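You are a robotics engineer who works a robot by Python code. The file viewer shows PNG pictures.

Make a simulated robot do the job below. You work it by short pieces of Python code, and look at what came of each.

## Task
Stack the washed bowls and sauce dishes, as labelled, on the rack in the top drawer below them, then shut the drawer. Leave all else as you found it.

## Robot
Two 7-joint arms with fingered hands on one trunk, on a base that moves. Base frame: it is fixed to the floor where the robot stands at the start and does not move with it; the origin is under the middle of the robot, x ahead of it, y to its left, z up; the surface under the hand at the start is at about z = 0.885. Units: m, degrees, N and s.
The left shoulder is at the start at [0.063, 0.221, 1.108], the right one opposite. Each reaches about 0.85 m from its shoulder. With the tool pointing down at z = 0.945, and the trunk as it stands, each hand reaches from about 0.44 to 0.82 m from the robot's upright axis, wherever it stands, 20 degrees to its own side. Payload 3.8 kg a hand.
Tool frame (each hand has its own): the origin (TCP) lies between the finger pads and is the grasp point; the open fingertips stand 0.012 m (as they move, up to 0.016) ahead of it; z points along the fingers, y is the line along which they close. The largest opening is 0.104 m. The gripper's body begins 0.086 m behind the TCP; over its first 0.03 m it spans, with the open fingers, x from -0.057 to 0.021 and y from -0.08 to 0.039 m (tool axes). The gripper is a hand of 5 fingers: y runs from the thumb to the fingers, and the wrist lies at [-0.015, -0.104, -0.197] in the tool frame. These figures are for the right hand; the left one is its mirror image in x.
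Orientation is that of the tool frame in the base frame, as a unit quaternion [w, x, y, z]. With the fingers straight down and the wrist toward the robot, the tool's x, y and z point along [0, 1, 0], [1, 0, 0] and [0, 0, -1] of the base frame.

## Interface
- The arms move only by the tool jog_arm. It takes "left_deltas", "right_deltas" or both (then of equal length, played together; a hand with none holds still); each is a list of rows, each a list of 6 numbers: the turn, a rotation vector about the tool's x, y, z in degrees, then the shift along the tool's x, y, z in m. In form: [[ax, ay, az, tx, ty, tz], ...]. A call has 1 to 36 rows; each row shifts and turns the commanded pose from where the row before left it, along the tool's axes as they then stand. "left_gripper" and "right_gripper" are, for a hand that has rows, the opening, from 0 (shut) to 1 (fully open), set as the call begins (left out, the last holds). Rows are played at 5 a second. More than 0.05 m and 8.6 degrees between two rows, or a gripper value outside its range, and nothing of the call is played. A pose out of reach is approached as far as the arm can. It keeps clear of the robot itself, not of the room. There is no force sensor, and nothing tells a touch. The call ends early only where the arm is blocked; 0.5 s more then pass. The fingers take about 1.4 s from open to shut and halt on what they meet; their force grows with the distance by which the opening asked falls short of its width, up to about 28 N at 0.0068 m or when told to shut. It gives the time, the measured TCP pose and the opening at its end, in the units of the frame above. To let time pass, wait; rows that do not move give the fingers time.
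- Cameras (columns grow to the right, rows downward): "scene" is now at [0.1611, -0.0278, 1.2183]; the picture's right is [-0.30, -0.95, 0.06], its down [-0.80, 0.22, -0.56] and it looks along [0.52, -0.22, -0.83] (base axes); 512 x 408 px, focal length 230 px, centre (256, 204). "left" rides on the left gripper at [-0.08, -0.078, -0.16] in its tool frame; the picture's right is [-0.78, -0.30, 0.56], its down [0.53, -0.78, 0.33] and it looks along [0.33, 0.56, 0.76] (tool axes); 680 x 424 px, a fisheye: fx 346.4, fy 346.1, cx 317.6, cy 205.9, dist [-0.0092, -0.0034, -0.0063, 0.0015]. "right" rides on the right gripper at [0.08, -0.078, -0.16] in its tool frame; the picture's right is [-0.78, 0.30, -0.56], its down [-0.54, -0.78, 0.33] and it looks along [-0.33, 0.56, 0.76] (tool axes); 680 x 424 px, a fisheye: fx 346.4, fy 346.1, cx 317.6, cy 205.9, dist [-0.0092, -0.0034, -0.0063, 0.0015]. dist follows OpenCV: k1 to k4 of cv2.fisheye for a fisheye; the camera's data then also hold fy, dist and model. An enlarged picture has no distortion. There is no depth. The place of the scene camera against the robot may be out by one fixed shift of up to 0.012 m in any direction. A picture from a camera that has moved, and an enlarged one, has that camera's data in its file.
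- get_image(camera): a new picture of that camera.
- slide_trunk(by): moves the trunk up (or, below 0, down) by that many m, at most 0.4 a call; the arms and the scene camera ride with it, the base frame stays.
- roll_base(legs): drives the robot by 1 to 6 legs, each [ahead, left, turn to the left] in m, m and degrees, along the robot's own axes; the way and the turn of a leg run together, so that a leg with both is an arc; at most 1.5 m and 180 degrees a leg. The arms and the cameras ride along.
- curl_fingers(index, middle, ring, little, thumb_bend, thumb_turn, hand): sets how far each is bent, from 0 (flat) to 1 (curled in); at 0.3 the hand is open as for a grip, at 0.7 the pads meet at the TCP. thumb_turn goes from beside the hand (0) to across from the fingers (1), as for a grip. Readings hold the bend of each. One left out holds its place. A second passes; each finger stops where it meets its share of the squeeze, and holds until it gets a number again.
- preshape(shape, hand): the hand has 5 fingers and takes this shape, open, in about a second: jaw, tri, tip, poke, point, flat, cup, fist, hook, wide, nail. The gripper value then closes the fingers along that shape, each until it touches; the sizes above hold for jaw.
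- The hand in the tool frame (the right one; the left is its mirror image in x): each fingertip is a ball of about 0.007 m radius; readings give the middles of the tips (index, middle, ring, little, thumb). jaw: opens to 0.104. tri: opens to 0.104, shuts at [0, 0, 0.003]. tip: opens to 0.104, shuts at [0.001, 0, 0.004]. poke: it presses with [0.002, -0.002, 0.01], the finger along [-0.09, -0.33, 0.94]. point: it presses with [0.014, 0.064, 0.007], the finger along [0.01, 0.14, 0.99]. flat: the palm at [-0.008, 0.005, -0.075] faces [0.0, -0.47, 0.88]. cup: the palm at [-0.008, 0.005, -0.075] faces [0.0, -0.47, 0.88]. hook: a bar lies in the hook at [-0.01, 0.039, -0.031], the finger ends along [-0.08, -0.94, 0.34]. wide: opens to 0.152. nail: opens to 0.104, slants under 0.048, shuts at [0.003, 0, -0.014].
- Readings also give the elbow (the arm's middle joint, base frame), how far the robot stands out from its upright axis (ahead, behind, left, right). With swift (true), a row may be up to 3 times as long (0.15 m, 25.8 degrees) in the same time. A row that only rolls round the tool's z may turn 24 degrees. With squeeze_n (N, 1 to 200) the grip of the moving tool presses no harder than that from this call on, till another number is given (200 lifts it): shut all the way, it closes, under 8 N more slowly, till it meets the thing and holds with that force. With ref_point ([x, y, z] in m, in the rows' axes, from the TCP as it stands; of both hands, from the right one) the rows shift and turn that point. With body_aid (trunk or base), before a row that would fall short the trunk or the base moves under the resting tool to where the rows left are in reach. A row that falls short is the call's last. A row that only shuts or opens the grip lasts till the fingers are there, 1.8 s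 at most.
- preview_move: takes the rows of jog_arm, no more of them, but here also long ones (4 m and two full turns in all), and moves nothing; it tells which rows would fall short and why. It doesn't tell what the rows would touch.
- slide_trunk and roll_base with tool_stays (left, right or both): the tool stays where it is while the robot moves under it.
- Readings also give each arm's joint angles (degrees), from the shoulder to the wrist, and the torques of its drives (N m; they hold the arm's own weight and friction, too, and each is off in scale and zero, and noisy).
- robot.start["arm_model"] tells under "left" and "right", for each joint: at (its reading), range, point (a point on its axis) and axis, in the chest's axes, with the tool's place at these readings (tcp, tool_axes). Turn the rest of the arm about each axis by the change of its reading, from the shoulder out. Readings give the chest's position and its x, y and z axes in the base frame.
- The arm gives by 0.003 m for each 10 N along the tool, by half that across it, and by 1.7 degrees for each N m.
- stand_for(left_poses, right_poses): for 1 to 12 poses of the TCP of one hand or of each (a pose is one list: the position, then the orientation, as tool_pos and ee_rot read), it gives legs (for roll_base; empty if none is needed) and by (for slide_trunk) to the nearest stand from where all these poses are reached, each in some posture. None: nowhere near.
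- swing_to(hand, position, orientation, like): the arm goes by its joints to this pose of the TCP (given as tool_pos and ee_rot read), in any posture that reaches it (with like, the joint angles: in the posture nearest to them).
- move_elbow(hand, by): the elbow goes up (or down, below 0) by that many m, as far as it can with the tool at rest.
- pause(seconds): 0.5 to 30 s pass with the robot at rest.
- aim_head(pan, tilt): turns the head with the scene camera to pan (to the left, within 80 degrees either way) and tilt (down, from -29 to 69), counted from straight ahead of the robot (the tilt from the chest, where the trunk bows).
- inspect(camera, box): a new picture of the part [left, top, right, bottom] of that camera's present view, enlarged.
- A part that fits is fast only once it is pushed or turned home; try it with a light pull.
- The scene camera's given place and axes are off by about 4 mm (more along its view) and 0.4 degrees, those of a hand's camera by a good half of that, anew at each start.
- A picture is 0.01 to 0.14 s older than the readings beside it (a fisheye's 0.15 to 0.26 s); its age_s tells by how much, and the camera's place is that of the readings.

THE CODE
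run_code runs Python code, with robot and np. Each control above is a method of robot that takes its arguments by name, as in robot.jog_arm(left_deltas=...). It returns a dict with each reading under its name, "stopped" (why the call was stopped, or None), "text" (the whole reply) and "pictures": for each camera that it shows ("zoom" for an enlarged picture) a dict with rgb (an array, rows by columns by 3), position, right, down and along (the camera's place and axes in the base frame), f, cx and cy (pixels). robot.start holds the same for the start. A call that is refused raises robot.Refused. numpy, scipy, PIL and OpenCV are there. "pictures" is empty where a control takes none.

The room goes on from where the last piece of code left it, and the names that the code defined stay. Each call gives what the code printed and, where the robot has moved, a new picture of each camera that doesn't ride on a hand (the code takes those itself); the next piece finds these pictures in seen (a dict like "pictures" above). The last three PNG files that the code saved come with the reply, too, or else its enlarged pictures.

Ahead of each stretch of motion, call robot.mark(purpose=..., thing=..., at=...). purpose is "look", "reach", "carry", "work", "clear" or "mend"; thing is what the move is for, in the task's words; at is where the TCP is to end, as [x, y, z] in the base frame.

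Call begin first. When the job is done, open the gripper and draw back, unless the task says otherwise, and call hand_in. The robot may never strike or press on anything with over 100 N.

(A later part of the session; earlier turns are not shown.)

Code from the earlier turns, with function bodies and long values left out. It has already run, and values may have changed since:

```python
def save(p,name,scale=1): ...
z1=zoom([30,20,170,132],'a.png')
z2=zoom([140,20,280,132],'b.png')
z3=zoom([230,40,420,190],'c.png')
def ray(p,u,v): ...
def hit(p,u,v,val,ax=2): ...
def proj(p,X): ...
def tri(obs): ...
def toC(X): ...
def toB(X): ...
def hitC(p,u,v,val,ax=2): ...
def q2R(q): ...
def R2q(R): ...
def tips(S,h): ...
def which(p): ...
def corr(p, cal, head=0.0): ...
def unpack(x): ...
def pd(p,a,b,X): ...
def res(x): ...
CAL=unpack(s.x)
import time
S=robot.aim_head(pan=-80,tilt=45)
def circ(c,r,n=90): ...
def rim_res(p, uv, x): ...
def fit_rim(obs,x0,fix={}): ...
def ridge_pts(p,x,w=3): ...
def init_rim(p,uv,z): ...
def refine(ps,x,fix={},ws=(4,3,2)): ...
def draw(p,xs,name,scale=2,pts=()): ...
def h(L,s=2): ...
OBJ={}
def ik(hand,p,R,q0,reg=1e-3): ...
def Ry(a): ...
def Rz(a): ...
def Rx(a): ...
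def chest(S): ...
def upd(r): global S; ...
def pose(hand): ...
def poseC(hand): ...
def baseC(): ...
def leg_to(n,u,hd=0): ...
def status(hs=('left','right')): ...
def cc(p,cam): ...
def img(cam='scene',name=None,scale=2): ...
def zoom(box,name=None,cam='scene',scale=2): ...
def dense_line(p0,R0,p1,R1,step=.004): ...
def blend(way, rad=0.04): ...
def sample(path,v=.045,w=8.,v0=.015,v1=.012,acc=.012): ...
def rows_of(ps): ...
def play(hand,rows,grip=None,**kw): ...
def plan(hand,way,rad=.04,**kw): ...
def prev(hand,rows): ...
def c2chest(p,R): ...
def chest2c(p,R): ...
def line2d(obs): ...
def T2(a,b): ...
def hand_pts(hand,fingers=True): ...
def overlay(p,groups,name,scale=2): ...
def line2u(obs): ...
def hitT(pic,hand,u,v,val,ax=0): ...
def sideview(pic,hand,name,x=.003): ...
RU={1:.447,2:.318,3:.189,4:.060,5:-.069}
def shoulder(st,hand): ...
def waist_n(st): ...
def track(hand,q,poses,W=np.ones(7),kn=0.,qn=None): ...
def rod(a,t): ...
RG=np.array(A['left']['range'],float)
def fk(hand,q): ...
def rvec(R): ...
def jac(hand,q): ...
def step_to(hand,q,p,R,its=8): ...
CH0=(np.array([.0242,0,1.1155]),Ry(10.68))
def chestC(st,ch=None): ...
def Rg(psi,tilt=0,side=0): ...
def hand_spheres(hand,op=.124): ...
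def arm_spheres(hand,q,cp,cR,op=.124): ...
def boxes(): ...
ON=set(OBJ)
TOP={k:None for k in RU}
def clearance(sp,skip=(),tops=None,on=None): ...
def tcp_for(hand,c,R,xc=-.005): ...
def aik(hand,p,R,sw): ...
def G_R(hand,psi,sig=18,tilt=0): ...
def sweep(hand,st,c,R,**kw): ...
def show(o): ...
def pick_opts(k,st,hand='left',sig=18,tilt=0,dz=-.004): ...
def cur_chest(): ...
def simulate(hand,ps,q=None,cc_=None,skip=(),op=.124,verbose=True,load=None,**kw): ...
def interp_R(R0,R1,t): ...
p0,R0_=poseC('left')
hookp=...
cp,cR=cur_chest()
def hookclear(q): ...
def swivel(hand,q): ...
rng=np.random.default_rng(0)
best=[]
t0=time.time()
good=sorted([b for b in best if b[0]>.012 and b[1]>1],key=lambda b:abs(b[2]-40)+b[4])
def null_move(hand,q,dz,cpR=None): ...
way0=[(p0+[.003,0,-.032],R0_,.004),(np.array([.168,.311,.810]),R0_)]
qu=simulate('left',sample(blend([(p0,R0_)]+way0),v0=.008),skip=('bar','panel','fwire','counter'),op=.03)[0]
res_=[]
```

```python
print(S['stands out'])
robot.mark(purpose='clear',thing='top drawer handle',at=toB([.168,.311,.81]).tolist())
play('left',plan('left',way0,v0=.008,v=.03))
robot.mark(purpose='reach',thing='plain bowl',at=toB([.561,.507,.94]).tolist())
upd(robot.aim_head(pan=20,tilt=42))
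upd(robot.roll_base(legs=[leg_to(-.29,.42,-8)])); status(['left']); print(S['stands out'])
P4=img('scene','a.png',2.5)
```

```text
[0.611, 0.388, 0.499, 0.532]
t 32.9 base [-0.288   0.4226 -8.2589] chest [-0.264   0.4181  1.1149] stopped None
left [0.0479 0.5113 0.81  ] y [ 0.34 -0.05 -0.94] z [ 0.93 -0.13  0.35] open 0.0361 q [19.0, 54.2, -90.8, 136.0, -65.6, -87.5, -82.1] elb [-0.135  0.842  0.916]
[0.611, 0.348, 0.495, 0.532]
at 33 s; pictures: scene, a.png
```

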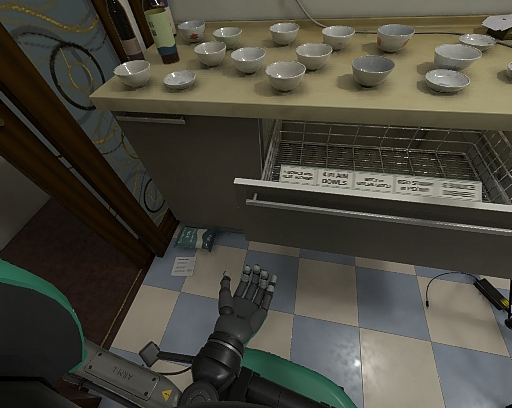

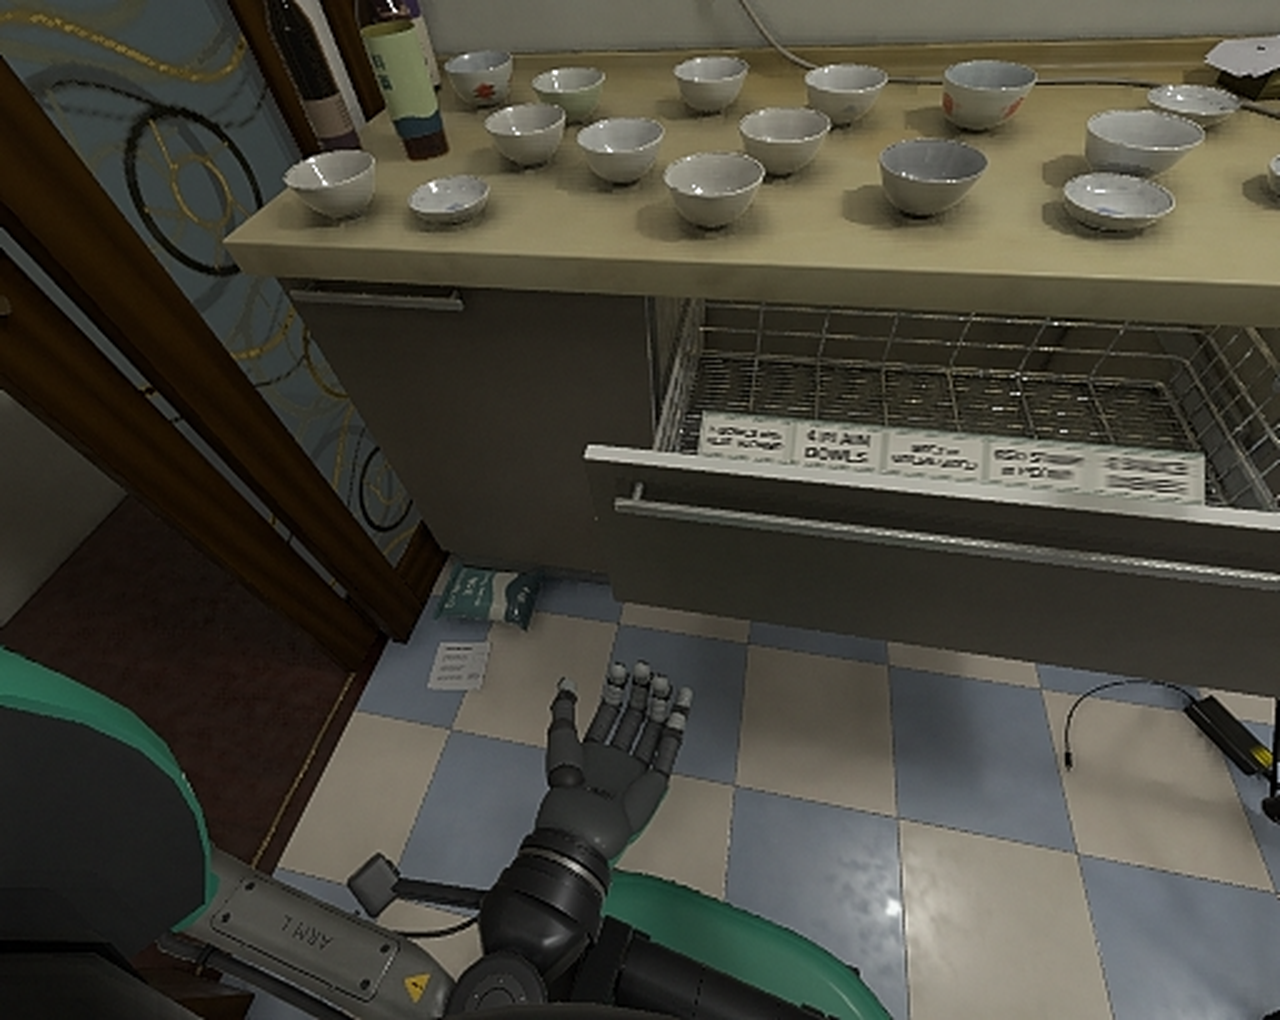

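```python
y1=zoom([100,0,250,100],'a.png'); y2=zoom([220,10,370,100],'b.png')
c1,c2,c3=[corr(p,CAL) for p in (z1,z2,z3)]
for k_,ps_ in [('L1',[y1,c1]),('dL',[y1,c1]),('W2',[y1,c2]),('Red',[y1,c2]),('G',[y1,c2]),('Bf',[y2,c2]),('F',[y2,c2]),('Wb',[y2,c2]),('Wm',[y2,c2]),('Bf2',[y2,c3])]:
    x,e,n=refine(ps_[:1],OBJ[k_],{2:OBJ[k_][2]},ws=(5,3,2)); x2,e2,n2=refine(ps_[:1],x,{3:OBJ[k_][3] if k_[0]=='d' else .0542},ws=(2,2)); print(k_,x,((x-OBJ[k_])*1000).round(1),round(e,2),n,'| r fixed',x2)
cp,cR=cur_chest(); b=baseC()
tgt=np.r_[b[:2],0]+Rz(b[2])@np.array([.389,.476,1.02]); Rt=G_R('left',35+b[2])
qt=aik('left',*c2chest(tgt,Rt),42)[0]; qu=np.array(S['left_joint angles']); print(qt,tgt)
print([(int(l[0]*1000),l[1].round(2)) for l in [hookclear(qu+(qt-qu)*t) for t in np.linspace(0,1,9)]])
```

```text
L1 [0.559  0.991  0.9432 0.0539] [-0.8  3.   0.  -0.3] 0.27 [89] | r fixed [0.5631 0.9944 0.9415 0.0542]
dL [0.5617 0.8389 0.9148 0.0478] [-1.5  1.5  0.  -1.4] 0.35 [76] | r fixed [0.5831 0.8513 0.9052 0.0493]
W2 [0.7212 0.7853 0.943  0.0536] [-1.5  4.1  0.   0.8] 0.25 [89] | r fixed [0.7303 0.7891 0.94   0.0542]
Red [0.9569 0.9447 0.946  0.054 ] [ 0.4  0.4  0.  -0.2] 0.24 [85] | r fixed [0.9617 0.947  0.9448 0.0542]
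G [0.8751 0.7676 0.943  0.0534] [-1.2  2.6  0.  -0.5] 0.27 [89] | r fixed [0.8907 0.7727 0.9386 0.0542]
Bf [0.6692 0.641  0.943  0.0538] [-0.6  2.5  0.  -0.3] 0.24 [87] | r fixed [0.6743 0.6423 0.9412 0.0542]
F [0.5596 0.5104 0.9438 0.0539] [-1.5  3.5  0.  -0.2] 0.23 [88] | r fixed [0.564  0.5108 0.942  0.0542]
Wb [0.9126 0.5567 0.943  0.0534] [-1.6  3.   0.  -0.3] 0.26 [90] | r fixed [0.9284 0.5586 0.9387 0.0542]
Wm [0.701  0.4402 0.943  0.0538] [-1.4  2.5  0.  -0.3] 0.05 [87] | r fixed [0.7073 0.4402 0.9409 0.0542]
Bf2 [0.8643 0.3651 0.943  0.0533] [-1.4  2.8  0.  -0.3] 0.25 [90] | r fixed [0.8804 0.364  0.9384 0.0542]
[ -5.3878  54.5721  58.8223 125.5261  64.7548 -99.5817  40.8003] [0.1654 0.8378 1.02  ]
[(132, array([0.05, 0.51, 0.81])), (62, array([0.12, 0.57, 0.8 ])), (21, array([0.16, 0.64, 0.8 ])), (30, array([0.18, 0.71, 0.8 ])), (76, array([0.19, 0.76, 0.82])), (114, array([0.2 , 0.79, 0.85])), (164, array([0.19, 0.81, 0.89])), (242, array([0.19, 0.83, 0.95])), (243, array([0.17, 0.84, 1.02]))]
at 33 s; pictures: a.png, b.png
```

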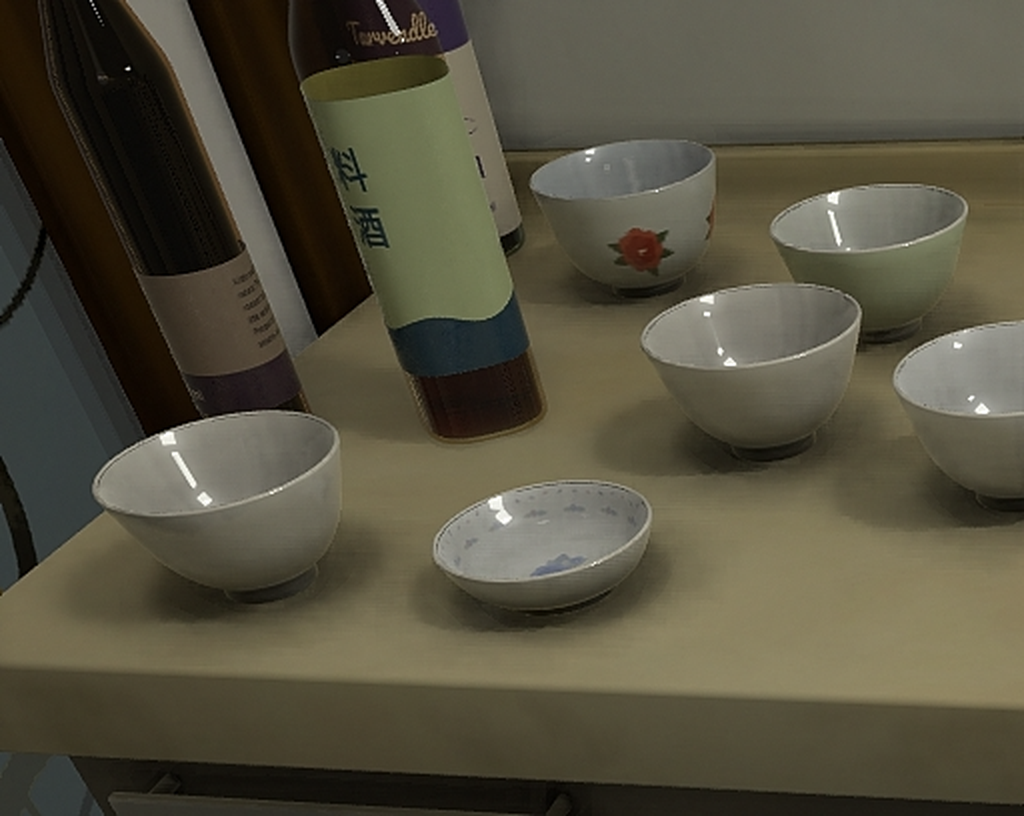

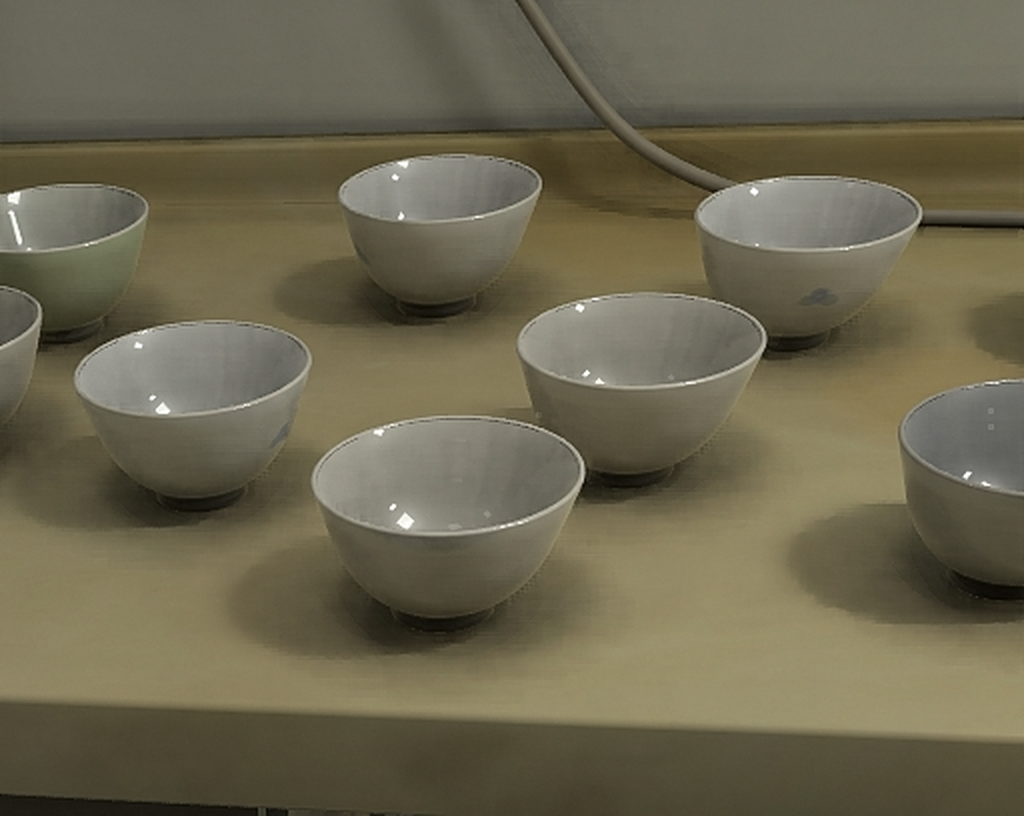

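```python
for xy,yaw,sw in[((.389,.476),35,42),((.33,.52),45,42),((.28,.55),55,42),((.33,.52),45,30),((.33,.52),45,55),((.36,.56),45,42),((.2,.58),65,42)]:
    tgt=np.r_[b[:2],0]+Rz(b[2])@np.array([*xy,1.02]); Rt=G_R('left',yaw+b[2]); qt=aik('left',*c2chest(tgt,Rt),sw)
    if not qt: print('none');continue
    qt=qt[0]; print(xy,yaw,sw,qt.round(),[int(hookclear(qu+(qt-qu)*t)[0]*1000) for t in np.linspace(0,.7,12)],'at TA0',(np.array([0,.76,0])+Rz(-75)@np.array([*xy,1.02])).round(2))
```

```text
(0.389, 0.476) 35 42 [  -5.   55.   59.  126.   65. -100.   41.] [132, 95, 61, 27, 19, 19, 31, 57, 79, 102, 117, 139] at TA0 [0.56 0.51 1.02]
(0.33, 0.52) 45 42 [ -19.   49.   76.  128.   66. -100.   42.] [132, 94, 58, 25, 20, 31, 44, 77, 103, 129, 150, 178] at TA0 [0.59 0.58 1.02]
(0.28, 0.55) 55 42 [ -27.   44.   87.  130.   65. -101.   44.] [132, 93, 56, 21, 19, 36, 52, 89, 119, 147, 174, 208] at TA0 [0.6  0.63 1.02]
(0.33, 0.52) 45 30 [  -3.   46.   68.  128.   58. -109.   37.] [132, 90, 47, 6, 7, 23, 38, 68, 100, 120, 146, 179] at TA0 [0.59 0.58 1.02]
(0.33, 0.52) 45 55 [-38.  51.  86. 128.  73. -90.  45.] [132, 99, 71, 46, 35, 42, 63, 92, 121, 146, 165, 188] at TA0 [0.59 0.58 1.02]
(0.36, 0.56) 45 42 [-14.  54.  70. 117.  63. -97.  37.] [132, 94, 60, 30, 15, 39, 55, 85, 115, 150, 157, 184] at TA0 [0.63 0.56 1.02]
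(0.2, 0.58) 65 42 [ -35.   35.  100.  131.   68. -101.   42.] [132, 92, 53, 18, 18, 41, 61, 101, 137, 170, 203, 213] at TA0 [0.61 0.72 1.02]
at 33 s; pictures: none, as the robot has not moved
```

```python
TRAY=.600
def load_spheres(kind,c,p,R):
    prof=[(0,.054,.003),(-.018,.048,.004),(-.036,.038,.005),(-.052,.02,.006)] if kind=='b' else [(0,.05,.003),(-.012,.042,.004),(-.023,.027,.004)]
    L=[[*(R.T@(np.array(c)+[r*np.cos(a),r*np.sin(a),dz]-p)),rr] for dz,r,rr in prof for a in np.linspace(0,2*np.pi,12,endpoint=False)]
    return np.array(L)
def way_carry(p0,R0,pd,Rd,zt):
    # up, across while turning, down
    up=np.r_[p0[:2],max(zt,p0[2]+.02)]; ov=np.r_[pd[:2],max(zt,pd[2]+.02)]
    return [(up,R0,.05),(ov,Rd,.075),(pd,Rd)]
def way_fetch(p0,R0,pd,Rd,zt):
    if p0[2]>.95: return [(np.r_[pd[:2],max(pd[2],zt)],Rd,.04),(pd,Rd)] if zt>pd[2]+.01 else [(pd,Rd)]
    w=[(np.r_[p0[:2],.80],R0,.01)] if p0[2]<.79 else []
    return w+[(np.r_[p0[:2],zt],interp_R(R0,Rd,.15),.075),(np.r_[pd[:2],max(zt,pd[2])],Rd,.04)]+([(pd,Rd)] if zt>pd[2]+.005 else [])
def dry(st,q,seq,hand='left',start=None,on=None,tops=None):
    cpR=chestC(np.array(st,float)); on=set(ON if on is None else on); tops=dict(TOP if tops is None else tops)
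    P,R,_,_=fk(hand,q); p=cpR[0]+cpR[1]@P; R=cpR[1]@R
    for k,ring,psi0,psi1,sig in seq:
        kind='d' if k[0]=='d' else 'b'; c=OBJ[k][:3]+[0,0,-.0]; Rp=G_R(hand,psi0,sig); pp=tcp_for(hand,c,Rp)+[0,0,-.004]; on.discard(k)
        print(k,'->',ring)
        ps=sample(blend([(p,R)]+way_fetch(p,R,pp+[0,0,.06],Rp,1.0)))+sample(blend([(pp+[0,0,.06],Rp),(pp,Rp)]))[1:]
        q=simulate(hand,ps,q,cpR,on=on,tops=tops)[0]
        if ring is None: return q,on,tops
        zr=(tops[ring]+(.015 if kind=='b' else .008)) if tops[ring] else TRAY+(.059 if kind=='b' else .027)
        Rd=G_R(hand,psi1,sig); pd=tcp_for(hand,[.366,RU[ring],zr],Rd)+[0,0,-.004]
        ps=sample(blend([(pp,Rp)]+way_carry(pp,Rp,pd,Rd,1.025)))
        t2=dict(tops); t2[ring]=None
        q=simulate(hand,ps,q,cpR,on=on,tops=t2,skip=('tray',))[0]; tops[ring]=zr; p,R=pd,Rd
        print('     swivel %.0f'%swivel(hand,q))
    return q,on,tops
TA0=(0,.76,-75)
cpR=chestC(np.array(TA0,float)); Rt=Rz(75)@G_R('left',-30)
qs=aik('left',CH0[1].T@(np.array([.33,.52,1.02])-CH0[0]),CH0[1].T@G_R('left',45),55)[0]
seqA=[('F',2,-30,-48,18),('Bf',1,-10,-48,18),('Wm',2,-20,-48,18),('W2',2,10,-48,18),('L1',2,25,-48,18),('Wb',1,15,-48,18),('G',3,20,-48,18),('Grey',3,-40,-48,18),('Red',None,60,0,25)]
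_=dry(TA0,qs,seqA)
```

```text
F -> 2
  rows 9 clear 24 Wm sph 32 row 8 | load 9000 None None| err 0.1 | lim j4 12 | dq 4 | q [-43.  56.  69. 132.  60. -75.  60.] elb [0.45 0.93 1.02]
  rows 19 clear 24 Wm sph 32 row 0 | load 9000 None None| err 9.3 | lim j1 1 | dq 12 | q [-65. 145.  20. 106.   9. -39. 165.] elb [0.45 0.56 1.14]
     swivel 145
Bf -> 1
  rows 25 clear 5 s2 sph 32 row 0 | load 9000 None None| err 0.1 | lim j2 0 | dq 14 | q [ 54. 143. -72. 123.  83. -26.  75.] elb [0.38 0.95 1.27]
  rows 21 clear 16 sideL sph 16 row 20 | load 9000 None None| err 30.5 | lim j4 0 | dq 36 | q [  90.   74. -135.  124.   -6.  -49.  138.] elb [0.52 0.73 1.07]
     swivel 116
Wm -> 2
  rows 22 clear 5 s1 sph 32 row 0 | load 9000 None None| err 34.5 | lim j4 0 | dq 11 | q [ 145.  101. -125.   98.   62.  -65.   63.] elb [0.51 0.84 1.07]
  rows 20 clear 29 counter sph 38 row 14 | load 9000 None None| err 0.1 | lim j3 13 | dq 8 | q [  98.   54. -133.  106.   15.  -44.  134.] elb [0.49 0.63 1.08]
     swivel 117
W2 -> 2
  rows 27 clear 5 s2 sph 32 row 0 | load 9000 None None| err 6.1 | lim j2 0 | dq 22 | q [127. 147. -89. 114.  58. -76.  55.] elb [0.36 1.   1.01]
  rows 25 clear 22 G sph 29 row 0 | load 9000 None None| err 0.1 | lim j2 0 | dq 15 | q [  96.   58. -127.  108.   18.  -46.  128.] elb [0.5  0.65 1.08]
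     swivel 112
L1 -> 2
  rows 30 clear 5 s2 sph 32 row 0 | load 9000 None None| err 303.4 | lim j4 1 | dq 13 | q [ 127.  137.  -79.  143.   57. -113.   91.] elb [0.4  0.98 1.03]
  rows 27 clear 29 counter sph 38 row 21 | load 9000 None None| err 301.6 | lim j1 0 | dq 17 | q [ 109.   53. -141.  111.   19.  -44.  136.] elb [0.49 0.63 1.11]
     swivel 121
Wb -> 1
  rows 27 clear 5 s2 sph 32 row 0 | load 9000 None None| err 0.1 | lim j3 0 | dq 9 | q [ 150.   82. -147.   50.   75.  -54.   69.] elb [0.52 0.78 1.13]
  rows 25 clear 14 counter sph 38 row 17 | load 9000 None None| err 33.3 | lim j3 0 | dq 15 | q [ 102.   73. -146.  126.   -4.  -50.  139.] elb [0.52 0.73 1.09]
     swivel 118
G -> 3
  rows 28 clear 5 s1 sph 32 row 0 | load 9000 None None| err 43.1 | lim j3 0 | dq 13 | q [ 160.  123. -103.   76.   36.  -79.   46.] elb [0.47 0.88 0.99]
  rows 30 clear 22 s2 sph 19 row 29 | load 9000 None None| err 0.1 | lim j1 7 | dq 9 | q [  96.   31. -133.   74.   35.  -31.  127.] elb [0.42 0.54 1.07]
     swivel 125
Grey -> 3
  rows 20 clear 5 s3 sph 32 row 0 | load 9000 None None| err 0.1 | lim j3 9 | dq 7 | q [ 140.   69. -138.   86.   83.  -44.   62.] elb [0.51 0.72 1.17]
  rows 18 clear 23 s2 sph 26 row 17 | load 9000 None None| err 0.1 | lim j3 9 | dq 7 | q [  99.   32. -134.   77.   37.  -31.  127.] elb [0.43 0.54 1.08]
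     swivel 127
Red -> None
  rows 36 clear 5 s3 sph 32 row 0 | load 9000 None None| err 0.1 | lim j3 0 | dq 12 | q [160. 106. -93.  33.  15. -64.  66.] elb [0.5  0.86 1.06]
at 33 s; pictures: none, as the robot has not moved
```

```python
def cycle(st,k,ring,psi0,psi1,sw,hand='left',sig=18,on=None,zr=None,back=False):
    cpR=chestC(np.array(st,float)); on=set(ON if on is None else on)-{k}; kind=k[0]=='d'
    Rp=G_R(hand,psi0,sig); pp=tcp_for(hand,OBJ[k][:3],Rp)+[0,0,-.004]
    qq=aik(hand,cpR[1].T@(pp-cpR[0]),cpR[1].T@Rp,sw)
    if not qq: return None
    zr=zr or TRAY+(.027 if kind else .059); Rd=G_R(hand,psi1,sig); pd=tcp_for(hand,[.366,RU[ring],zr],Rd)+[0,0,-.004]
    ps=sample(blend([(pp,Rp)]+way_carry(pp,Rp,pd,Rd,1.025)))
    q,w,e,_,Q=simulate(hand,ps,qq[0],cpR,on=on,skip=('tray',),verbose=False)
    mg=np.minimum(Q-RG[:,0],RG[:,1]-Q).min(0)
    return '%d>%.0f c%.0f%s m%.0f%s'%(sw,swivel(hand,q),w[0]*1000,'' if w[0]>.012 else w[1]+str(w[2]),mg.min(),' ERR' if e>.002 else '')
def azim(st,k,hand='left'):
    sh=shoulder(np.array(st,float),hand); return np.degrees(np.arctan2(OBJ[k][1]-sh[1],OBJ[k][0]-sh[0])),np.hypot(*(OBJ[k][:2]-sh[:2]))
t0=time.time()
for st,items in [((0,.45,0),[('F',2),('Wm',2),('Bf',1),('W2',2),('L1',2)]),((-.044,.58,-45),[('F',2),('Wm',2),('Bf',1),('W2',2),('L1',2),('G',3),('Grey',3)]),((-.03,.6,-60),[('Wb',1),('G',3),('Bf2',1)]),((0,.76,-75),[('Wb',1),('G',3),('W2',2)])]:
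    print(st)
    for k_,ring in items:
        az,d=azim(st,k_); dp=30 if d>.68 else 0
        print('  ',k_,'d%.2f'%d,' | '.join(str(cycle(st,k_,ring,az+dp,-45,sw)) for sw in(0,15,30,45)))
print(time.time()-t0)
```

```text
(0, 0.45, 0)
   F d0.52 0>16 c-35panel7 m0 | 15>17 c-37panel7 m1 | 30>31 c-14panel7 m9 | 45>44 c13 m19
   Wm d0.68 0>11 c-28panel7 m0 | 15>13 c-31panel7 m1 | 30>27 c-21panel7 m8 | 45>42 c9panel7 m18
   Bf d0.61 0>25 c16 m0 | 15>25 c16 m0 | 30>32 c16 m6 | 45>47 c16 m10
   W2 d0.67 0>19 c-36panel7 m0 | 15>20 c-33panel7 m1 | 30>35 c-6panel7 m11 | 45>48 c22 m22
   L1 d0.59 0>31 c-14panel7 m0 | 15>31 c-14panel7 m0 | 30>35 c-5panel7 m5 | 45>44 c15 m12
(-0.044, 0.58, -45)
   F d0.44 0>33 c24 m0 | 15>33 c24 m0 | 30>39 c24 m4 | 45>53 c24 m13
   Wm d0.60 0>28 c24 m0 | 15>29 c24 m0 | 30>36 c24 m4 | 45>50 c24 m13
   Bf d0.52 0>32 c6counter38 m0 ERR | 15>32 c6counter38 m0 ERR | 30>35 c6counter38 m1 ERR | 45>48 c6counter38 m1 ERR
   W2 d0.57 0>37 c22 m0 | 15>37 c22 m0 | 30>54 c22 m11 | 45>133 c22 m0 ERR
   L1 d0.50 0>135 c28 m0 ERR | 15>135 c28 m0 ERR | 30>135 c28 m0 ERR | 45>135 c28 m0 ERR
   G d0.72 0>21 c-17panel4 m0 | 15>23 c-11panel4 m1 | 30>38 c22 m7 | 45>50 c24 m15
   Grey d0.61 0>3 c-44panel5 m6 | 15>19 c-24panel4 m9 | 30>34 c11panel4 m14 | 45>48 c24 m21
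(-0.03, 0.6, -60)
   Wb d0.73 0>8 c-28counter39 m0 ERR | 15>8 c-28counter39 m0 ERR | 30>9 c-28counter39 m0 ERR | 45>9 c-28counter39 m2 ERR
   G d0.69 0>39 c19 m0 | 15>39 c19 m0 | 30>46 c22 m4 | 45>133 c28 m1 ERR
   Bf2 d0.73 0>8 c-27counter38 m0 ERR | 15>8 c-27counter38 m0 ERR | 30>8 c-27counter38 m0 ERR | 45>122 c-27counter38 m0 ERR
(0, 0.76, -75)
   Wb d0.71 0>33 c-9counter3 m0 ERR | 15>33 c-9counter3 m0 ERR | 30>33 c-9counter3 m0 ERR | 45>33 c-9counter4 m1 ERR
   G d0.65 0>29 c-6counter4 m1 | 15>51 c7dL4 m10 | 30>139 c15 m1 ERR | 45>138 c25 m1 ERR
   W2 d0.49 0>143 c-9counter5 m0 ERR | 15>143 c-1counter4 m0 ERR | 30>145 c14 m1 ERR | 45>146 c21 m0 ERR
25.07778763771057
at 33 s; pictures: none, as the robot has not moved
```

```python
def table(st,items,hand='left',sws=(30,45,60,75),psis=(-45,)):
    print(st,hand,shoulder(np.array(st,float),hand)[:2].round(2)); m=1 if hand=='left' else -1
    for k_,ring in items:
        az,d=azim(st,k_,hand); dp=30 if d>.68 else 0
        for ps_ in psis: print('  ',k_,ring,'d%.2f'%d,ps_*m,' | '.join(str(cycle(st,k_,ring,az+m*dp,ps_*m,sw,hand)) for sw in sws))
table((-.044,.2,-45),[('Bf2',1),('fu',4),('dA',5),('dC',5),('Grey',3)])
table((-.044,.2,-45),[('Bf2',1)],psis=(-25,-60))
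table((-.04,0,-50),[('dB',5),('fu',4)])
table((0,.45,0),[('W',1),('dA',5),('dC',5)],'right')
table((0,.27,0),[('W',1),('dA',5),('dC',5)],'right')
table((0,.27,0),[('dL',5)])
table((-.044,.2,48),[('Bf2',1),('fu',4)],'right')
```

```text
(-0.044, 0.2, -45) left [0.16 0.31]
   Bf2 1 d0.71 -45 30>41 c-17panel8 m1 | 45>41 c-18panel8 m0 | 60>137 c-3F39 m0 ERR | 75>17 c-56cabL24 m0 ERR
   fu 4 d0.71 -45 30>36 c-23panel5 m2 ERR | 45>99 c5counter38 m2 ERR | 60>112 c5counter38 m2 ERR | 75>113 c5counter38 m2 ERR
   dA 5 d0.50 -45 30>35 c-38panel4 m4 | 45>47 c-33W32 m11 | 60>54 c-33W32 m14 | 75>58 c-33W32 m14
   dC 5 d0.67 -45 30>38 c-28panel4 m8 | 45>56 c18 m14 | 60>71 c18 m14 | 75>84 c18 m14
   Grey 3 d0.45 -45 30>18 c-27panel4 m1 ERR | 45>83 c-25counter39 m1 ERR | 60>88 c-25counter39 m0 ERR | 75>88 c-25counter39 m0 ERR
(-0.044, 0.2, -45) left [0.16 0.31]
   Bf2 1 d0.71 -25 30>32 c-21panel9 m0 | 45>33 c-21panel9 m0 | 60>131 c-39F32 m0 ERR | 75>132 c-65cabL21 m0 ERR
   Bf2 1 d0.71 -60 30>49 c-10panel8 m0 | 45>50 c-10panel8 m0 | 60>141 c7counter39 m1 ERR | 75>139 c4counter39 m1 ERR
(-0.04, 0, -50) left [0.17 0.09]
   dB 5 d0.73 -45 30>5 c-54panel4 m0 ERR | 45>9 c-44panel4 m1 ERR | 60>131 c-29counter35 m0 ERR | 75>131 c-29counter35 m0 ERR
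   fu 4 d0.69 -45 30>81 c-13counter38 m0 ERR | 45>81 c-13counter38 m0 ERR | 60>81 c-13counter38 m0 ERR | 75>81 c-13counter38 m0 ERR
(0, 0.45, 0) right [0.06 0.23]
   W 1 d0.65 45 30>35 c-21panel8 m7 | 45>50 c-7panel7 m9 | 60>64 c19 m9 | 75>77 c24 m9
   dA 5 d0.55 45 30>51 c-33W32 m2 | 45>48 c-33W32 m0 | 60>48 c-33W32 m1 | 75>121 c-33W32 m14
   dC 5 d0.70 45 30>48 c-15panel8 m0 | 45>50 c-14panel8 m1 | 60>119 c-10sideR16 m15 | 75>129 c-10sideR16 m5
(0, 0.27, 0) right [0.06 0.05]
   W 1 d0.63 45 30>33 c-37panel5 m12 | 45>46 c-16panel3 m21 | 60>59 c13 m31 | 75>74 c24 m31
   dA 5 d0.54 45 30>35 c-35W35 m0 | 45>39 c-35W35 m5 | 60>114 c-35W35 m22 | 75>118 c-35W35 m22
   dC 5 d0.62 45 30>35 c-22bar8 m0 | 45>41 c-17bar8 m6 | 60>114 c-10sideR16 m22 | 75>119 c-10sideR16 m22
(0, 0.27, 0) left [0.06 0.49]
   dL 5 d0.61 -45 30>46 c16 m0 ERR | 45>46 c16 m0 ERR | 60>58 c16 m0 ERR | 75>58 c16 m0 ERR
(-0.044, 0.2, 48) right [0.16 0.1 ]
   Bf2 1 d0.75 45 None | None | None | None
   fu 4 d0.70 45 30>29 c-18panel8 m0 ERR | 45>29 c-18panel8 m0 ERR | 60>129 c-31counter35 m1 ERR | 75>124 c-16counter39 m0 ERR
at 33 s; pictures: none, as the robot has not moved
```

```python
def q_at(st,c,psi,sw,hand='left',sig=18):
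    cpR=chestC(np.array(st,float)); R=G_R(hand,psi,sig); return aik(hand,cpR[1].T@(np.array(c)-cpR[0]),cpR[1].T@R,sw)[0]
for S1,sw in(((-.04,.57,-52),35),((-.04,.57,-52),45)):
    print('=====',S1,sw,shoulder(np.array(S1),'left'),azim(S1,'Wb'),azim(S1,'G'))
    q=q_at(S1,[.561,.507,1.0],-25,sw); print(q.round())
    q,on,tops=dry(S1,q,[('F',2,-25,-48,18),('G',3,30,-48,18),('Grey',3,-40,-48,18),('Wb',None,28,0,22)])
S2=(0,.47,0); print('===== S2')
q=q_at(S2,[.366,.447,.655],-48,50)
_=dry(S2,q,[('Bf',1,-10,-48,18),('Wm',2,-5,-48,18),('W2',2,15,-48,18),('L1',2,20,-48,18)],on=on,tops=tops|{1:.659})
```

```text
===== (-0.04, 0.57, -52) 35 [0.1729 0.6564 1.108 ] (np.float64(-7.886957587256904), np.float64(0.7483069991546257)) (np.float64(8.774003241781987), np.float64(0.7117650343615672))
[  10.   49.   43.  126.   59. -102.   36.]
F -> 2
  rows 5 clear 24 Wm sph 29 row 4 | load 9000 None None| err 0.1 | lim j6 13 | dq 3 | q [  2.  41.  42. 128.  53. -96.  32.] elb [0.33 0.79 0.9 ]
  rows 19 clear 25 Wm sph 32 row 0 | load 9000 None None| err 0.1 | lim j4 5 | dq 13 | q [  9.  48. -34. 115.  17. -47.  60.] elb [0.35 0.77 0.9 ]
     swivel 57
G -> 3
  rows 30 clear 5 s2 sph 32 row 0 | load 9000 None None| err 0.1 | lim j4 4 | dq 27 | q [ 27.  84.  -0.  49.  61. -60.  49.] elb [0.43 0.81 1.09]
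  rows 30 clear 26 panel sph 17 row 29 | load 9000 None None| err 0.2 | lim j6 18 | dq 28 | q [ 40.  35. -56.  93.  20. -49.  66.] elb [0.37 0.64 0.89]
     swivel 56
Grey -> 3
  rows 20 clear 5 s3 sph 32 row 0 | load 9000 None None| err 0.1 | lim j6 24 | dq 6 | q [ 58.  54. -29.  92.  59. -73.  37.] elb [0.45 0.68 1.  ]
  rows 18 clear 29 counter sph 38 row 11 | load 9000 None None| err 0.1 | lim j6 22 | dq 6 | q [ 41.  36. -56.  96.  21. -51.  66.] elb [0.38 0.64 0.9 ]
     swivel 57
Wb -> None
  rows 29 clear 5 s3 sph 32 row 0 | load 9000 None None| err 0.2 | lim j6 16 | dq 11 | q [ 82.  53. -26.  29.  27. -61.  54.] elb [0.46 0.65 1.07]
===== (-0.04, 0.57, -52) 45 [0.1729 0.6564 1.108 ] (np.float64(-7.886957587256904), np.float64(0.7483069991546257)) (np.float64(8.774003241781987), np.float64(0.7117650343615672))
[ -1.  55.  48. 126.  65. -95.  40.]
F -> 2
  rows 5 clear 24 Wm sph 29 row 4 | load 9000 None None| err 0.1 | lim j4 16 | dq 3 | q [ -7.  48.  45. 128.  58. -88.  37.] elb [0.33 0.82 0.93]
  rows 19 clear 25 Wm sph 32 row 0 | load 9000 None None| err 9.0 | lim j1 0 | dq 21 | q [-66. 145.  19. 116.  -9. -40. 162.] elb [0.45 0.56 1.14]
     swivel 142
G -> 3
  rows 30 clear 5 s2 sph 32 row 0 | load 9000 None None| err 0.1 | lim j2 0 | dq 21 | q [ -5. 106. -13.  49. 106. -41.  52.] elb [0.43 0.79 1.17]
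  rows 30 clear 29 counter sph 38 row 23 | load 9000 None None| err 65.1 | lim j2 0 | dq 14 | q [-66. 147.  33. 106.  16. -31. 140.] elb [0.44 0.55 1.14]
     swivel 132
Grey -> 3
  rows 20 clear 29 counter sph 38 row 5 | load 9000 None None| err 59.7 | lim j2 0 | dq 12 | q [-35. 123.  33.  92. 101. -33.  46.] elb [0.45 0.69 1.21]
  rows 18 clear 29 counter sph 38 row 11 | load 9000 None None| err 64.0 | lim j2 0 | dq 12 | q [-63. 147.  32. 108.  18. -31. 139.] elb [0.44 0.55 1.16]
     swivel 133
Wb -> None
  rows 29 clear 28 counter sph 38 row 5 | load 9000 None None| err 58.7 | lim j2 0 | dq 11 | q [-60. 125.  36.  29. 110. -43.  63.] elb [0.46 0.66 1.14]
===== S2
Bf -> 1
  rows 23 clear 5 s1 sph 28 row 0 | load 9000 None None| err 0.1 | lim j4 11 | dq 7 | q [ 69.  32. -35.  79.  58. -76.  21.] elb [0.29 0.83 1.  ]
  rows 20 clear 20 s2 sph 29 row 19 | load 9000 None None| err 0.2 | lim j4 12 | dq 8 | q [ 30.  36. -58. 111.  45. -51.  13.] elb [0.16 0.84 0.88]
     swivel 49
Wm -> 2
  rows 22 clear 5 s1 sph 32 row 0 | load 9000 None None| err 0.1 | lim j4 11 | dq 10 | q [ 81.   5. -48.  59.  42. -70.  40.] elb [0.35 0.7  1.03]
  rows 20 clear 16 s3 sph 29 row 19 | load 9000 None None| err 0.1 | lim j6 22 | dq 11 | q [ 43.  17. -73.  97.  35. -51.  29.] elb [0.22 0.75 0.87]
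     swivel 45
W2 -> 2
  rows 27 clear 5 s2 sph 32 row 0 | load 9000 None None| err 0.1 | lim j6 19 | dq 7 | q [ 72.  34. -29.  65.  46. -73.  29.] elb [0.29 0.84 1.01]
  rows 25 clear 20 s3 sph 29 row 24 | load 9000 None None| err 0.2 | lim j6 18 | dq 9 | q [ 43.  17. -71.  99.  35. -54.  29.] elb [0.22 0.75 0.87]
     swivel 43
L1 -> 2
  rows 30 clear 5 s2 sph 32 row 0 | load 9000 None None| err 0.2 | lim j4 11 | dq 6 | q [ 35.  57.  11.  85.  60. -80.  16.] elb [0.15 0.94 0.98]
  rows 27 clear 29 counter sph 38 row 21 | load 9000 None None| err 0.1 | lim j6 15 | dq 7 | q [ 44.  17. -71. 101.  36. -56.  30.] elb [0.23 0.75 0.87]
     swivel 44
at 33 s; pictures: none, as the robot has not moved
```

```python
S1=(-.035,.54,-56); print(azim(S1,'Wb'),azim(S1,'G'))
for c,psi,sw in[([.6,.70,1.03],20,30),([.6,.70,1.03],20,40),([.6,.70,1.03],20,50),([.56,.72,1.08],20,35),([.56,.72,1.08],20,45)]:
    q=q_at(S1,c,psi,sw); print('=====',c,sw,q.round(),'swing',min(int(hookclear(qu+(q-qu)*t)[0]*1000) for t in np.linspace(0,1,25)))
    _=dry(S1,q,[('G',3,35,-48,18),('Grey',3,-35,-48,18),('Wb',None,28,0,18)])
```

```text
(np.float64(-4.508486359187771), np.float64(0.7329872311709079)) (np.float64(12.501338624700146), np.float64(0.7097539263168772))
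===== [0.6, 0.7, 1.03] 30 [ -17.   43.   89.  126.   48. -112.   45.] swing 8
G -> 3
  rows 14 clear 44 counter sph 35 row 13 | load 9000 None None| err 0.1 | lim j6 3 | dq 11 | q [-17.  79.  52.  50.  53. -63.  50.] elb [0.43 0.77 1.07]
  rows 30 clear 29 counter sph 38 row 23 | load 9000 None None| err 34.7 | lim j1 1 | dq 16 | q [-65. 146.  27. 109.   6. -35. 152.] elb [0.45 0.49 1.14]
     swivel 137
Grey -> 3
  rows 20 clear 18 s3 sph 32 row 0 | load 9000 None None| err 28.8 | lim j1 0 | dq 17 | q [-12. 123.   5. 103.  98. -27.  57.] elb [0.44 0.67 1.25]
  rows 18 clear 29 counter sph 38 row 11 | load 9000 None None| err 23.1 | lim j2 0 | dq 17 | q [-66. 145.  29. 109.   9. -35. 149.] elb [0.45 0.49 1.14]
     swivel 135
Wb -> None
  rows 29 clear 10 s3 sph 32 row 0 | load 9000 None None| err 17.4 | lim j2 0 | dq 14 | q [-45. 119.  14.  37. 115. -42.  61.] elb [0.47 0.64 1.17]
===== [0.6, 0.7, 1.03] 40 [ -30.   42.   94.  126.   55. -105.   50.] swing 14
G -> 3
  rows 14 clear 44 counter sph 35 row 13 | load 9000 None None| err 0.1 | lim j6 10 | dq 11 | q [-34.  81.  61.  50.  59. -60.  52.] elb [0.42 0.78 1.08]
  rows 30 clear 29 counter sph 38 row 23 | load 9000 None None| err 34.4 | lim j1 0 | dq 15 | q [-66. 146.  27. 109.   7. -35. 151.] elb [0.45 0.49 1.14]
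     swivel 136
Grey -> 3
  rows 20 clear 18 s3 sph 32 row 0 | load 9000 None None| err 28.6 | lim j2 0 | dq 17 | q [-12. 123.   5. 103.  98. -27.  57.] elb [0.44 0.67 1.25]
  rows 18 clear 29 counter sph 38 row 11 | load 9000 None None| err 23.1 | lim j2 0 | dq 17 | q [-66. 145.  29. 109.   9. -35. 149.] elb [0.45 0.49 1.14]
     swivel 135
Wb -> None
  rows 29 clear 10 s3 sph 32 row 0 | load 9000 None None| err 17.4 | lim j2 0 | dq 14 | q [-45. 119.  14.  37. 115. -42.  61.] elb [0.47 0.64 1.17]
===== [0.6, 0.7, 1.03] 50 [-42.  41.  99. 126.  62. -98.  55.] swing 26
G -> 3
  rows 14 clear 44 counter sph 35 row 13 | load 9000 None None| err 0.1 | lim j6 17 | dq 11 | q [-49.  82.  71.  50.  64. -59.  53.] elb [0.42 0.78 1.09]
  rows 30 clear 29 counter sph 38 row 23 | load 9000 None None| err 34.4 | lim j1 0 | dq 15 | q [-66. 146.  27. 109.   7. -35. 151.] elb [0.45 0.49 1.14]
     swivel 136
Grey -> 3
  rows 20 clear 18 s3 sph 32 row 0 | load 9000 None None| err 28.6 | lim j2 0 | dq 17 | q [-12. 123.   5. 103.  98. -27.  57.] elb [0.44 0.67 1.25]
  rows 18 clear 29 counter sph 38 row 11 | load 9000 None None| err 23.1 | lim j2 0 | dq 17 | q [-66. 145.  29. 109.   9. -35. 149.] elb [0.45 0.49 1.14]
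     swivel 135
Wb -> None
  rows 29 clear 10 s3 sph 32 row 0 | load 9000 None None| err 17.4 | lim j2 0 | dq 14 | q [-45. 119.  14.  37. 115. -42.  61.] elb [0.47 0.64 1.17]
===== [0.56, 0.72, 1.08] 35 [ -33.   45.  107.  127.   63. -114.   50.] swing 18
G -> 3
  rows 15 clear 44 counter sph 35 row 14 | load 9000 None None| err 0.1 | lim j6 1 | dq 11 | q [-42.  82.  66.  50.  62. -59.  52.] elb [0.42 0.78 1.09]
  rows 30 clear 29 counter sph 38 row 23 | load 9000 None None| err 34.8 | lim j2 0 | dq 15 | q [-65. 147.  26. 109.   6. -35. 153.] elb [0.45 0.49 1.14]
     swivel 137
Grey -> 3
  rows 20 clear 18 s3 sph 32 row 0 | load 9000 None None| err 28.9 | lim j2 0 | dq 17 | q [-12. 123.   6. 103.  98. -27.  57.] elb [0.44 0.67 1.25]
  rows 18 clear 29 counter sph 38 row 11 | load 9000 None None| err 23.1 | lim j1 0 | dq 17 | q [-66. 145.  29. 109.   9. -35. 148.] elb [0.45 0.49 1.14]
     swivel 135
Wb -> None
  rows 29 clear 10 s3 sph 32 row 0 | load 9000 None None| err 17.4 | lim j1 0 | dq 14 | q [-45. 119.  15.  37. 115. -42.  61.] elb [0.47 0.64 1.17]
===== [0.56, 0.72, 1.08] 45 [ -45.   42.  112.  127.   70. -106.   54.] swing 31
G -> 3
  rows 15 clear 44 counter sph 35 row 14 | load 9000 None None| err 0.1 | lim j6 9 | dq 11 | q [-56.  82.  76.  50.  65. -58.  53.] elb [0.42 0.78 1.1 ]
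  rows 30 clear 29 counter sph 38 row 22 | load 9000 None None| err 34.4 | lim j1 0 | dq 15 | q [-66. 146.  27. 109.   7. -35. 151.] elb [0.45 0.49 1.14]
     swivel 136
Grey -> 3
  rows 20 clear 18 s3 sph 32 row 0 | load 9000 None None| err 28.6 | lim j2 0 | dq 17 | q [-12. 123.   5. 103.  98. -27.  57.] elb [0.44 0.67 1.25]
  rows 18 clear 29 counter sph 38 row 11 | load 9000 None None| err 23.1 | lim j2 0 | dq 17 | q [-66. 145.  29. 109.   9. -35. 149.] elb [0.45 0.49 1.14]
     swivel 135
Wb -> None
  rows 29 clear 10 s3 sph 32 row 0 | load 9000 None None| err 17.4 | lim j2 0 | dq 14 | q [-45. 119.  14.  37. 115. -42.  61.] elb [0.47 0.64 1.17]
at 33 s; pictures: none, as the robot has not moved
```

```python
S1=(-.037,.55,-55); print(azim(S1,'Wb'),azim(S1,'G'))
for c,psi in[([.56,.56,1.04],-10),([.58,.62,1.04],0)]:
  for sw in(55,62):
    q=q_at(S1,c,psi,sw); print('=====',c,sw,q.round(),'swing',min(int(hookclear(qu+(q-qu)*t)[0]*1000) for t in np.linspace(0,1,25)))
  for sw2 in(22,30):
    q2=q_at(S1,c,psi,sw2); print('--- lowered',sw2,q2.round(),'dz',((CH0[1]@fk('left',q2)[2][3])-(CH0[1]@fk('left',q)[2][3]))[2])
    _=dry(S1,q2,[('G',3,35,-48,18),('Grey',3,-35,-48,18),('Wb',None,28,0,18)])
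```

```text
(np.float64(-5.557487702632038), np.float64(0.7374641168623665)) (np.float64(11.356812969347203), np.float64(0.7101088904348639))
===== [0.56, 0.56, 1.04] 55 [-37.  54.  88. 131.  74. -93.  51.] swing 35
===== [0.56, 0.56, 1.04] 62 [-49.  54.  95. 131.  78. -88.  52.] swing 44
Traceback (most recent call last):
  File "code52", line 7, in <module>
    q2=q_at(S1,c,psi,sw2); print('--- lowered',sw2,q2.round(),'dz',((CH0[1]@fk('left',q2)[2][3])-(CH0[1]@fk('left',q)[2][3]))[2])
  File "code50", line 3, in q_at
    cpR=chestC(np.array(st,float)); R=G_R(hand,psi,sig); return aik(hand,cpR[1].T@(np.array(c)-cpR[0]),cpR[1].T@R,sw)[0]
                                                                ~~~~~~~~~~~~~~~~~~~~~~~~~~~~~~~~~~~~~~~~~~~~~~~~~~~~~^^^
IndexError: list index out of range
at 33 s; pictures: none, as the robot has not moved
```

```python
for c,psi in[([.56,.56,1.02],-15),([.58,.5,1.02],-20)]:
  q=q_at(S1,c,psi,55); print('=====',c,q.round(),'swing',min(int(hookclear(qu+(q-qu)*t)[0]*1000) for t in np.linspace(0,1,25)))
  for sw2 in(24,30,36):
    try: q2=q_at(S1,c,psi,sw2)
    except IndexError: print('none',sw2); continue
    print('--- lowered',sw2,q2.round(),'dz',((CH0[1]@fk('left',q2)[2][3])-(CH0[1]@fk('left',q)[2][3]))[2])
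    _=dry(S1,q2,[('G',3,35,-48,18),('Grey',3,-35,-48,18),('Wb',None,28,0,18)])
```

```text
===== [0.56, 0.56, 1.02] [-37.  51.  85. 131.  75. -90.  44.] swing 31
--- lowered 24 [   5.   43.   64.  131.   57. -114.   33.] dz -0.08659005663762971
G -> 3
  rows 16 clear 44 counter sph 35 row 15 | load 9000 None None| err 0.1 | lim j6 1 | dq 10 | q [ 13.  74.  35.  50.  40. -68.  47.] elb [0.43 0.77 1.05]
  rows 30 clear 26 panel sph 17 row 29 | load 9000 None None| err 0.1 | lim j6 12 | dq 14 | q [ 31.  39. -49. 100.  18. -50.  66.] elb [0.38 0.64 0.89]
     swivel 55
Grey -> 3
  rows 20 clear 5 s3 sph 32 row 0 | load 9000 None None| err 0.1 | lim j6 20 | dq 6 | q [ 45.  60. -16. 100.  57. -75.  44.] elb [0.45 0.68 1.  ]
  rows 18 clear 29 counter sph 38 row 11 | load 9000 None None| err 0.1 | lim j6 19 | dq 6 | q [ 32.  40. -49. 102.  19. -52.  66.] elb [0.38 0.64 0.89]
     swivel 56
Wb -> None
  rows 29 clear 5 s3 sph 32 row 0 | load 9000 None None| err 0.2 | lim j6 12 | dq 11 | q [ 77.  58. -19.  33.  25. -66.  51.] elb [0.47 0.63 1.07]
--- lowered 30 [  -2.   45.   67.  131.   61. -110.   36.] dz -0.07448430194623111
G -> 3
  rows 16 clear 44 counter sph 35 row 15 | load 9000 None None| err 0.1 | lim j6 5 | dq 10 | q [  2.  78.  37.  50.  48. -65.  50.] elb [0.43 0.78 1.06]
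  rows 30 clear 29 counter sph 38 row 23 | load 9000 None None| err 43.9 | lim j1 0 | dq 23 | q [-66. 146.  29. 108.   9. -33. 148.] elb [0.45 0.51 1.14]
     swivel 135
Grey -> 3
  rows 20 clear 24 s3 sph 32 row 0 | load 9000 None None| err 38.2 | lim j2 0 | dq 15 | q [-18. 123.  12. 100.  97. -29.  57.] elb [0.44 0.68 1.24]
  rows 18 clear 29 counter sph 38 row 11 | load 9000 None None| err 33.0 | lim j2 0 | dq 15 | q [-65. 147.  29. 108.  11. -34. 147.] elb [0.45 0.51 1.15]
     swivel 135
Wb -> None
  rows 29 clear 16 s3 sph 32 row 0 | load 9000 None None| err 27.5 | lim j2 0 | dq 13 | q [-51. 121.  20.  33. 116. -43.  61.] elb [0.47 0.64 1.16]
--- lowered 36 [ -10.   47.   70.  131.   65. -105.   39.] dz -0.059962989484471055
G -> 3
  rows 16 clear 44 counter sph 35 row 15 | load 9000 None None| err 0.1 | lim j6 10 | dq 10 | q [-10.  81.  42.  50.  54. -63.  52.] elb [0.43 0.78 1.07]
  rows 30 clear 29 counter sph 38 row 23 | load 9000 None None| err 43.8 | lim j1 0 | dq 14 | q [-66. 146.  29. 108.   9. -34. 148.] elb [0.45 0.51 1.14]
     swivel 135
Grey -> 3
  rows 20 clear 24 s3 sph 32 row 0 | load 9000 None None| err 38.1 | lim j2 0 | dq 15 | q [-18. 124.  12. 100.  97. -29.  57.] elb [0.44 0.68 1.24]
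  rows 18 clear 29 counter sph 38 row 11 | load 9000 None None| err 33.1 | lim j2 0 | dq 15 | q [-65. 147.  29. 108.  11. -34. 147.] elb [0.45 0.5  1.15]
     swivel 135
Wb -> None
  rows 29 clear 16 s3 sph 32 row 0 | load 9000 None None| err 27.5 | lim j2 0 | dq 13 | q [-51. 121.  20.  33. 116. -43.  61.] elb [0.47 0.64 1.16]
===== [0.58, 0.5, 1.02] [-24.  61.  69. 125.  71. -89.  45.] swing 28
--- lowered 24 [  17.   45.   48.  125.   52. -112.   33.] dz -0.08466390556134445
G -> 3
  rows 17 clear 44 counter sph 35 row 16 | load 9000 None None| err 0.1 | lim j6 3 | dq 9 | q [ 25.  70.  37.  50.  29. -71.  42.] elb [0.43 0.75 1.03]
  rows 30 clear 26 panel sph 17 row 29 | load 9000 None None| err 0.1 | lim j6 6 | dq 13 | q [ 24.  34. -39. 100.  16. -52.  57.] elb [0.35 0.64 0.87]
     swivel 46
Grey -> 3
  rows 20 clear 5 s3 sph 32 row 0 | load 9000 None None| err 0.1 | lim j6 15 | dq 7 | q [ 42.  49.  -5. 100.  49. -83.  38.] elb [0.43 0.65 0.96]
  rows 18 clear 29 counter sph 38 row 11 | load 9000 None None| err 0.1 | lim j6 13 | dq 6 | q [ 25.  35. -39. 102.  17. -55.  58.] elb [0.35 0.64 0.87]
     swivel 46
Wb -> None
  rows 29 clear 5 s3 sph 32 row 0 | load 9000 None None| err 0.2 | lim j6 7 | dq 11 | q [ 76.  56. -10.  33.  18. -66.  49.] elb [0.47 0.63 1.06]
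--- lowered 30 [  11.   48.   50.  125.   56. -108.   36.] dz -0.07282685533217947
G -> 3
  rows 17 clear 44 counter sph 35 row 16 | load 9000 None None| err 0.1 | lim j6 7 | dq 9 | q [ 17.  73.  35.  50.  37. -69.  45.] elb [0.43 0.76 1.04]
  rows 30 clear 26 panel sph 17 row 29 | load 9000 None None| err 0.1 | lim j6 10 | dq 13 | q [ 29.  38. -45. 100.  17. -51.  63.] elb [0.37 0.64 0.88]
     swivel 52
Grey -> 3
  rows 20 clear 5 s3 sph 32 row 0 | load 9000 None None| err 0.2 | lim j6 19 | dq 7 | q [ 44.  57. -12. 100.  54. -78.  42.] elb [0.44 0.67 0.98]
  rows 18 clear 29 counter sph 3 row 12 | load 9000 None None| err 0.1 | lim j6 17 | dq 6 | q [ 29.  39. -45. 102.  18. -53.  63.] elb [0.37 0.64 0.89]
     swivel 53
Wb -> None
  rows 29 clear 5 s3 sph 32 row 0 | load 9000 None None| err 0.2 | lim j6 11 | dq 11 | q [ 76.  58. -16.  33.  22. -66.  50.] elb [0.47 0.63 1.07]
--- lowered 36 [   4.   52.   53.  125.   60. -104.   39.] dz -0.058628050112462915
G -> 3
  rows 17 clear 44 counter sph 35 row 16 | load 9000 None None| err 0.1 | lim j6 11 | dq 9 | q [  8.  76.  36.  50.  44. -66.  48.] elb [0.43 0.77 1.05]
  rows 30 clear 26 panel sph 17 row 29 | load 9000 None None| err 0.1 | lim j6 14 | dq 21 | q [ 34.  41. -53. 100.  18. -50.  69.] elb [0.39 0.64 0.9 ]
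     swivel 59
Grey -> 3
  rows 20 clear 5 s3 sph 32 row 0 | load 9000 None None| err 0.1 | lim j4 22 | dq 6 | q [ 48.  64. -22. 100.  60. -72.  46.] elb [0.45 0.69 1.02]
  rows 18 clear 29 counter sph 4 row 12 | load 9000 None None| err 0.1 | lim j6 21 | dq 6 | q [ 35.  42. -53. 102.  19. -51.  69.] elb [0.39 0.64 0.9 ]
     swivel 59
Wb -> None
  rows 29 clear 5 s3 sph 32 row 0 | load 9000 None None| err 0.2 | lim j6 15 | dq 11 | q [ 78.  59. -22.  33.  27. -65.  52.] elb [0.47 0.64 1.07]
at 33 s; pictures: none, as the robot has not moved
```

```python
robot.mark(purpose='reach',thing='green-sided bowl',at=toB([.876,.766,.94]).tolist())
q=q_at(S1,[.58,.5,1.02],-20,55); P,R,_,_=fk('left',q); cpB,cRB=chest(S)
upd(robot.swing_to(hand='left',position=(cpB+cRB@P).tolist(),orientation=R2q(cRB@R),like=q.tolist())); status(['left'])
upd(robot.preshape(shape='wide',hand='left')); print(S['left_fingertips'],S['left_bend'],S['left_opening'])
upd(robot.move_elbow(hand='left',by=-.075)); status(['left']); print(swivel('left',S['left_joint angles']))
print(S['left_fingertips'],S['left_bend'],S['left_opening'])
```

```text
t 37.5 base [-0.2879  0.4223 -8.2589] chest [-0.2638  0.4164  1.1165] stopped None
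left [0.1722 0.8359 1.0188] y [0.89 0.45 0.  ] z [ 0.14 -0.27 -0.95] open 0.0361 q [-27.8, 61.1, 71.3, 124.9, 72.2, -87.5, 45.7] elb [-0.219  0.905  1.012]
[[-0.0062, 0.0796, -0.0147], [0.0108, 0.0797, -0.0111], [0.0277, 0.0812, -0.0154], [0.0452, 0.0736, -0.0343], [-0.0081, -0.0771, -0.0094]] [0.16, 0.18, 0.15, 0.03, 0.0, 0.77] 0.1277
t 39.9 base [-0.2878  0.4224 -8.2589] chest [-0.2636  0.4168  1.1143] stopped None
left [0.1719 0.8359 1.0185] y [0.89 0.45 0.  ] z [ 0.14 -0.27 -0.95] open 0.1522 q [4.5, 51.4, 52.8, 125.0, 59.8, -104.4, 38.3] elb [-0.155  0.872  0.945]
35.333230757350414
[[-0.0057, 0.0821, -0.0142], [0.0106, 0.0828, -0.0127], [0.0268, 0.0834, -0.0163], [0.0451, 0.0759, -0.036], [-0.0005, -0.0834, -0.015]] [0.14, 0.16, 0.13, 0.01, 0.0, 1.0] 0.1522
at 40 s; pictures: scene
```

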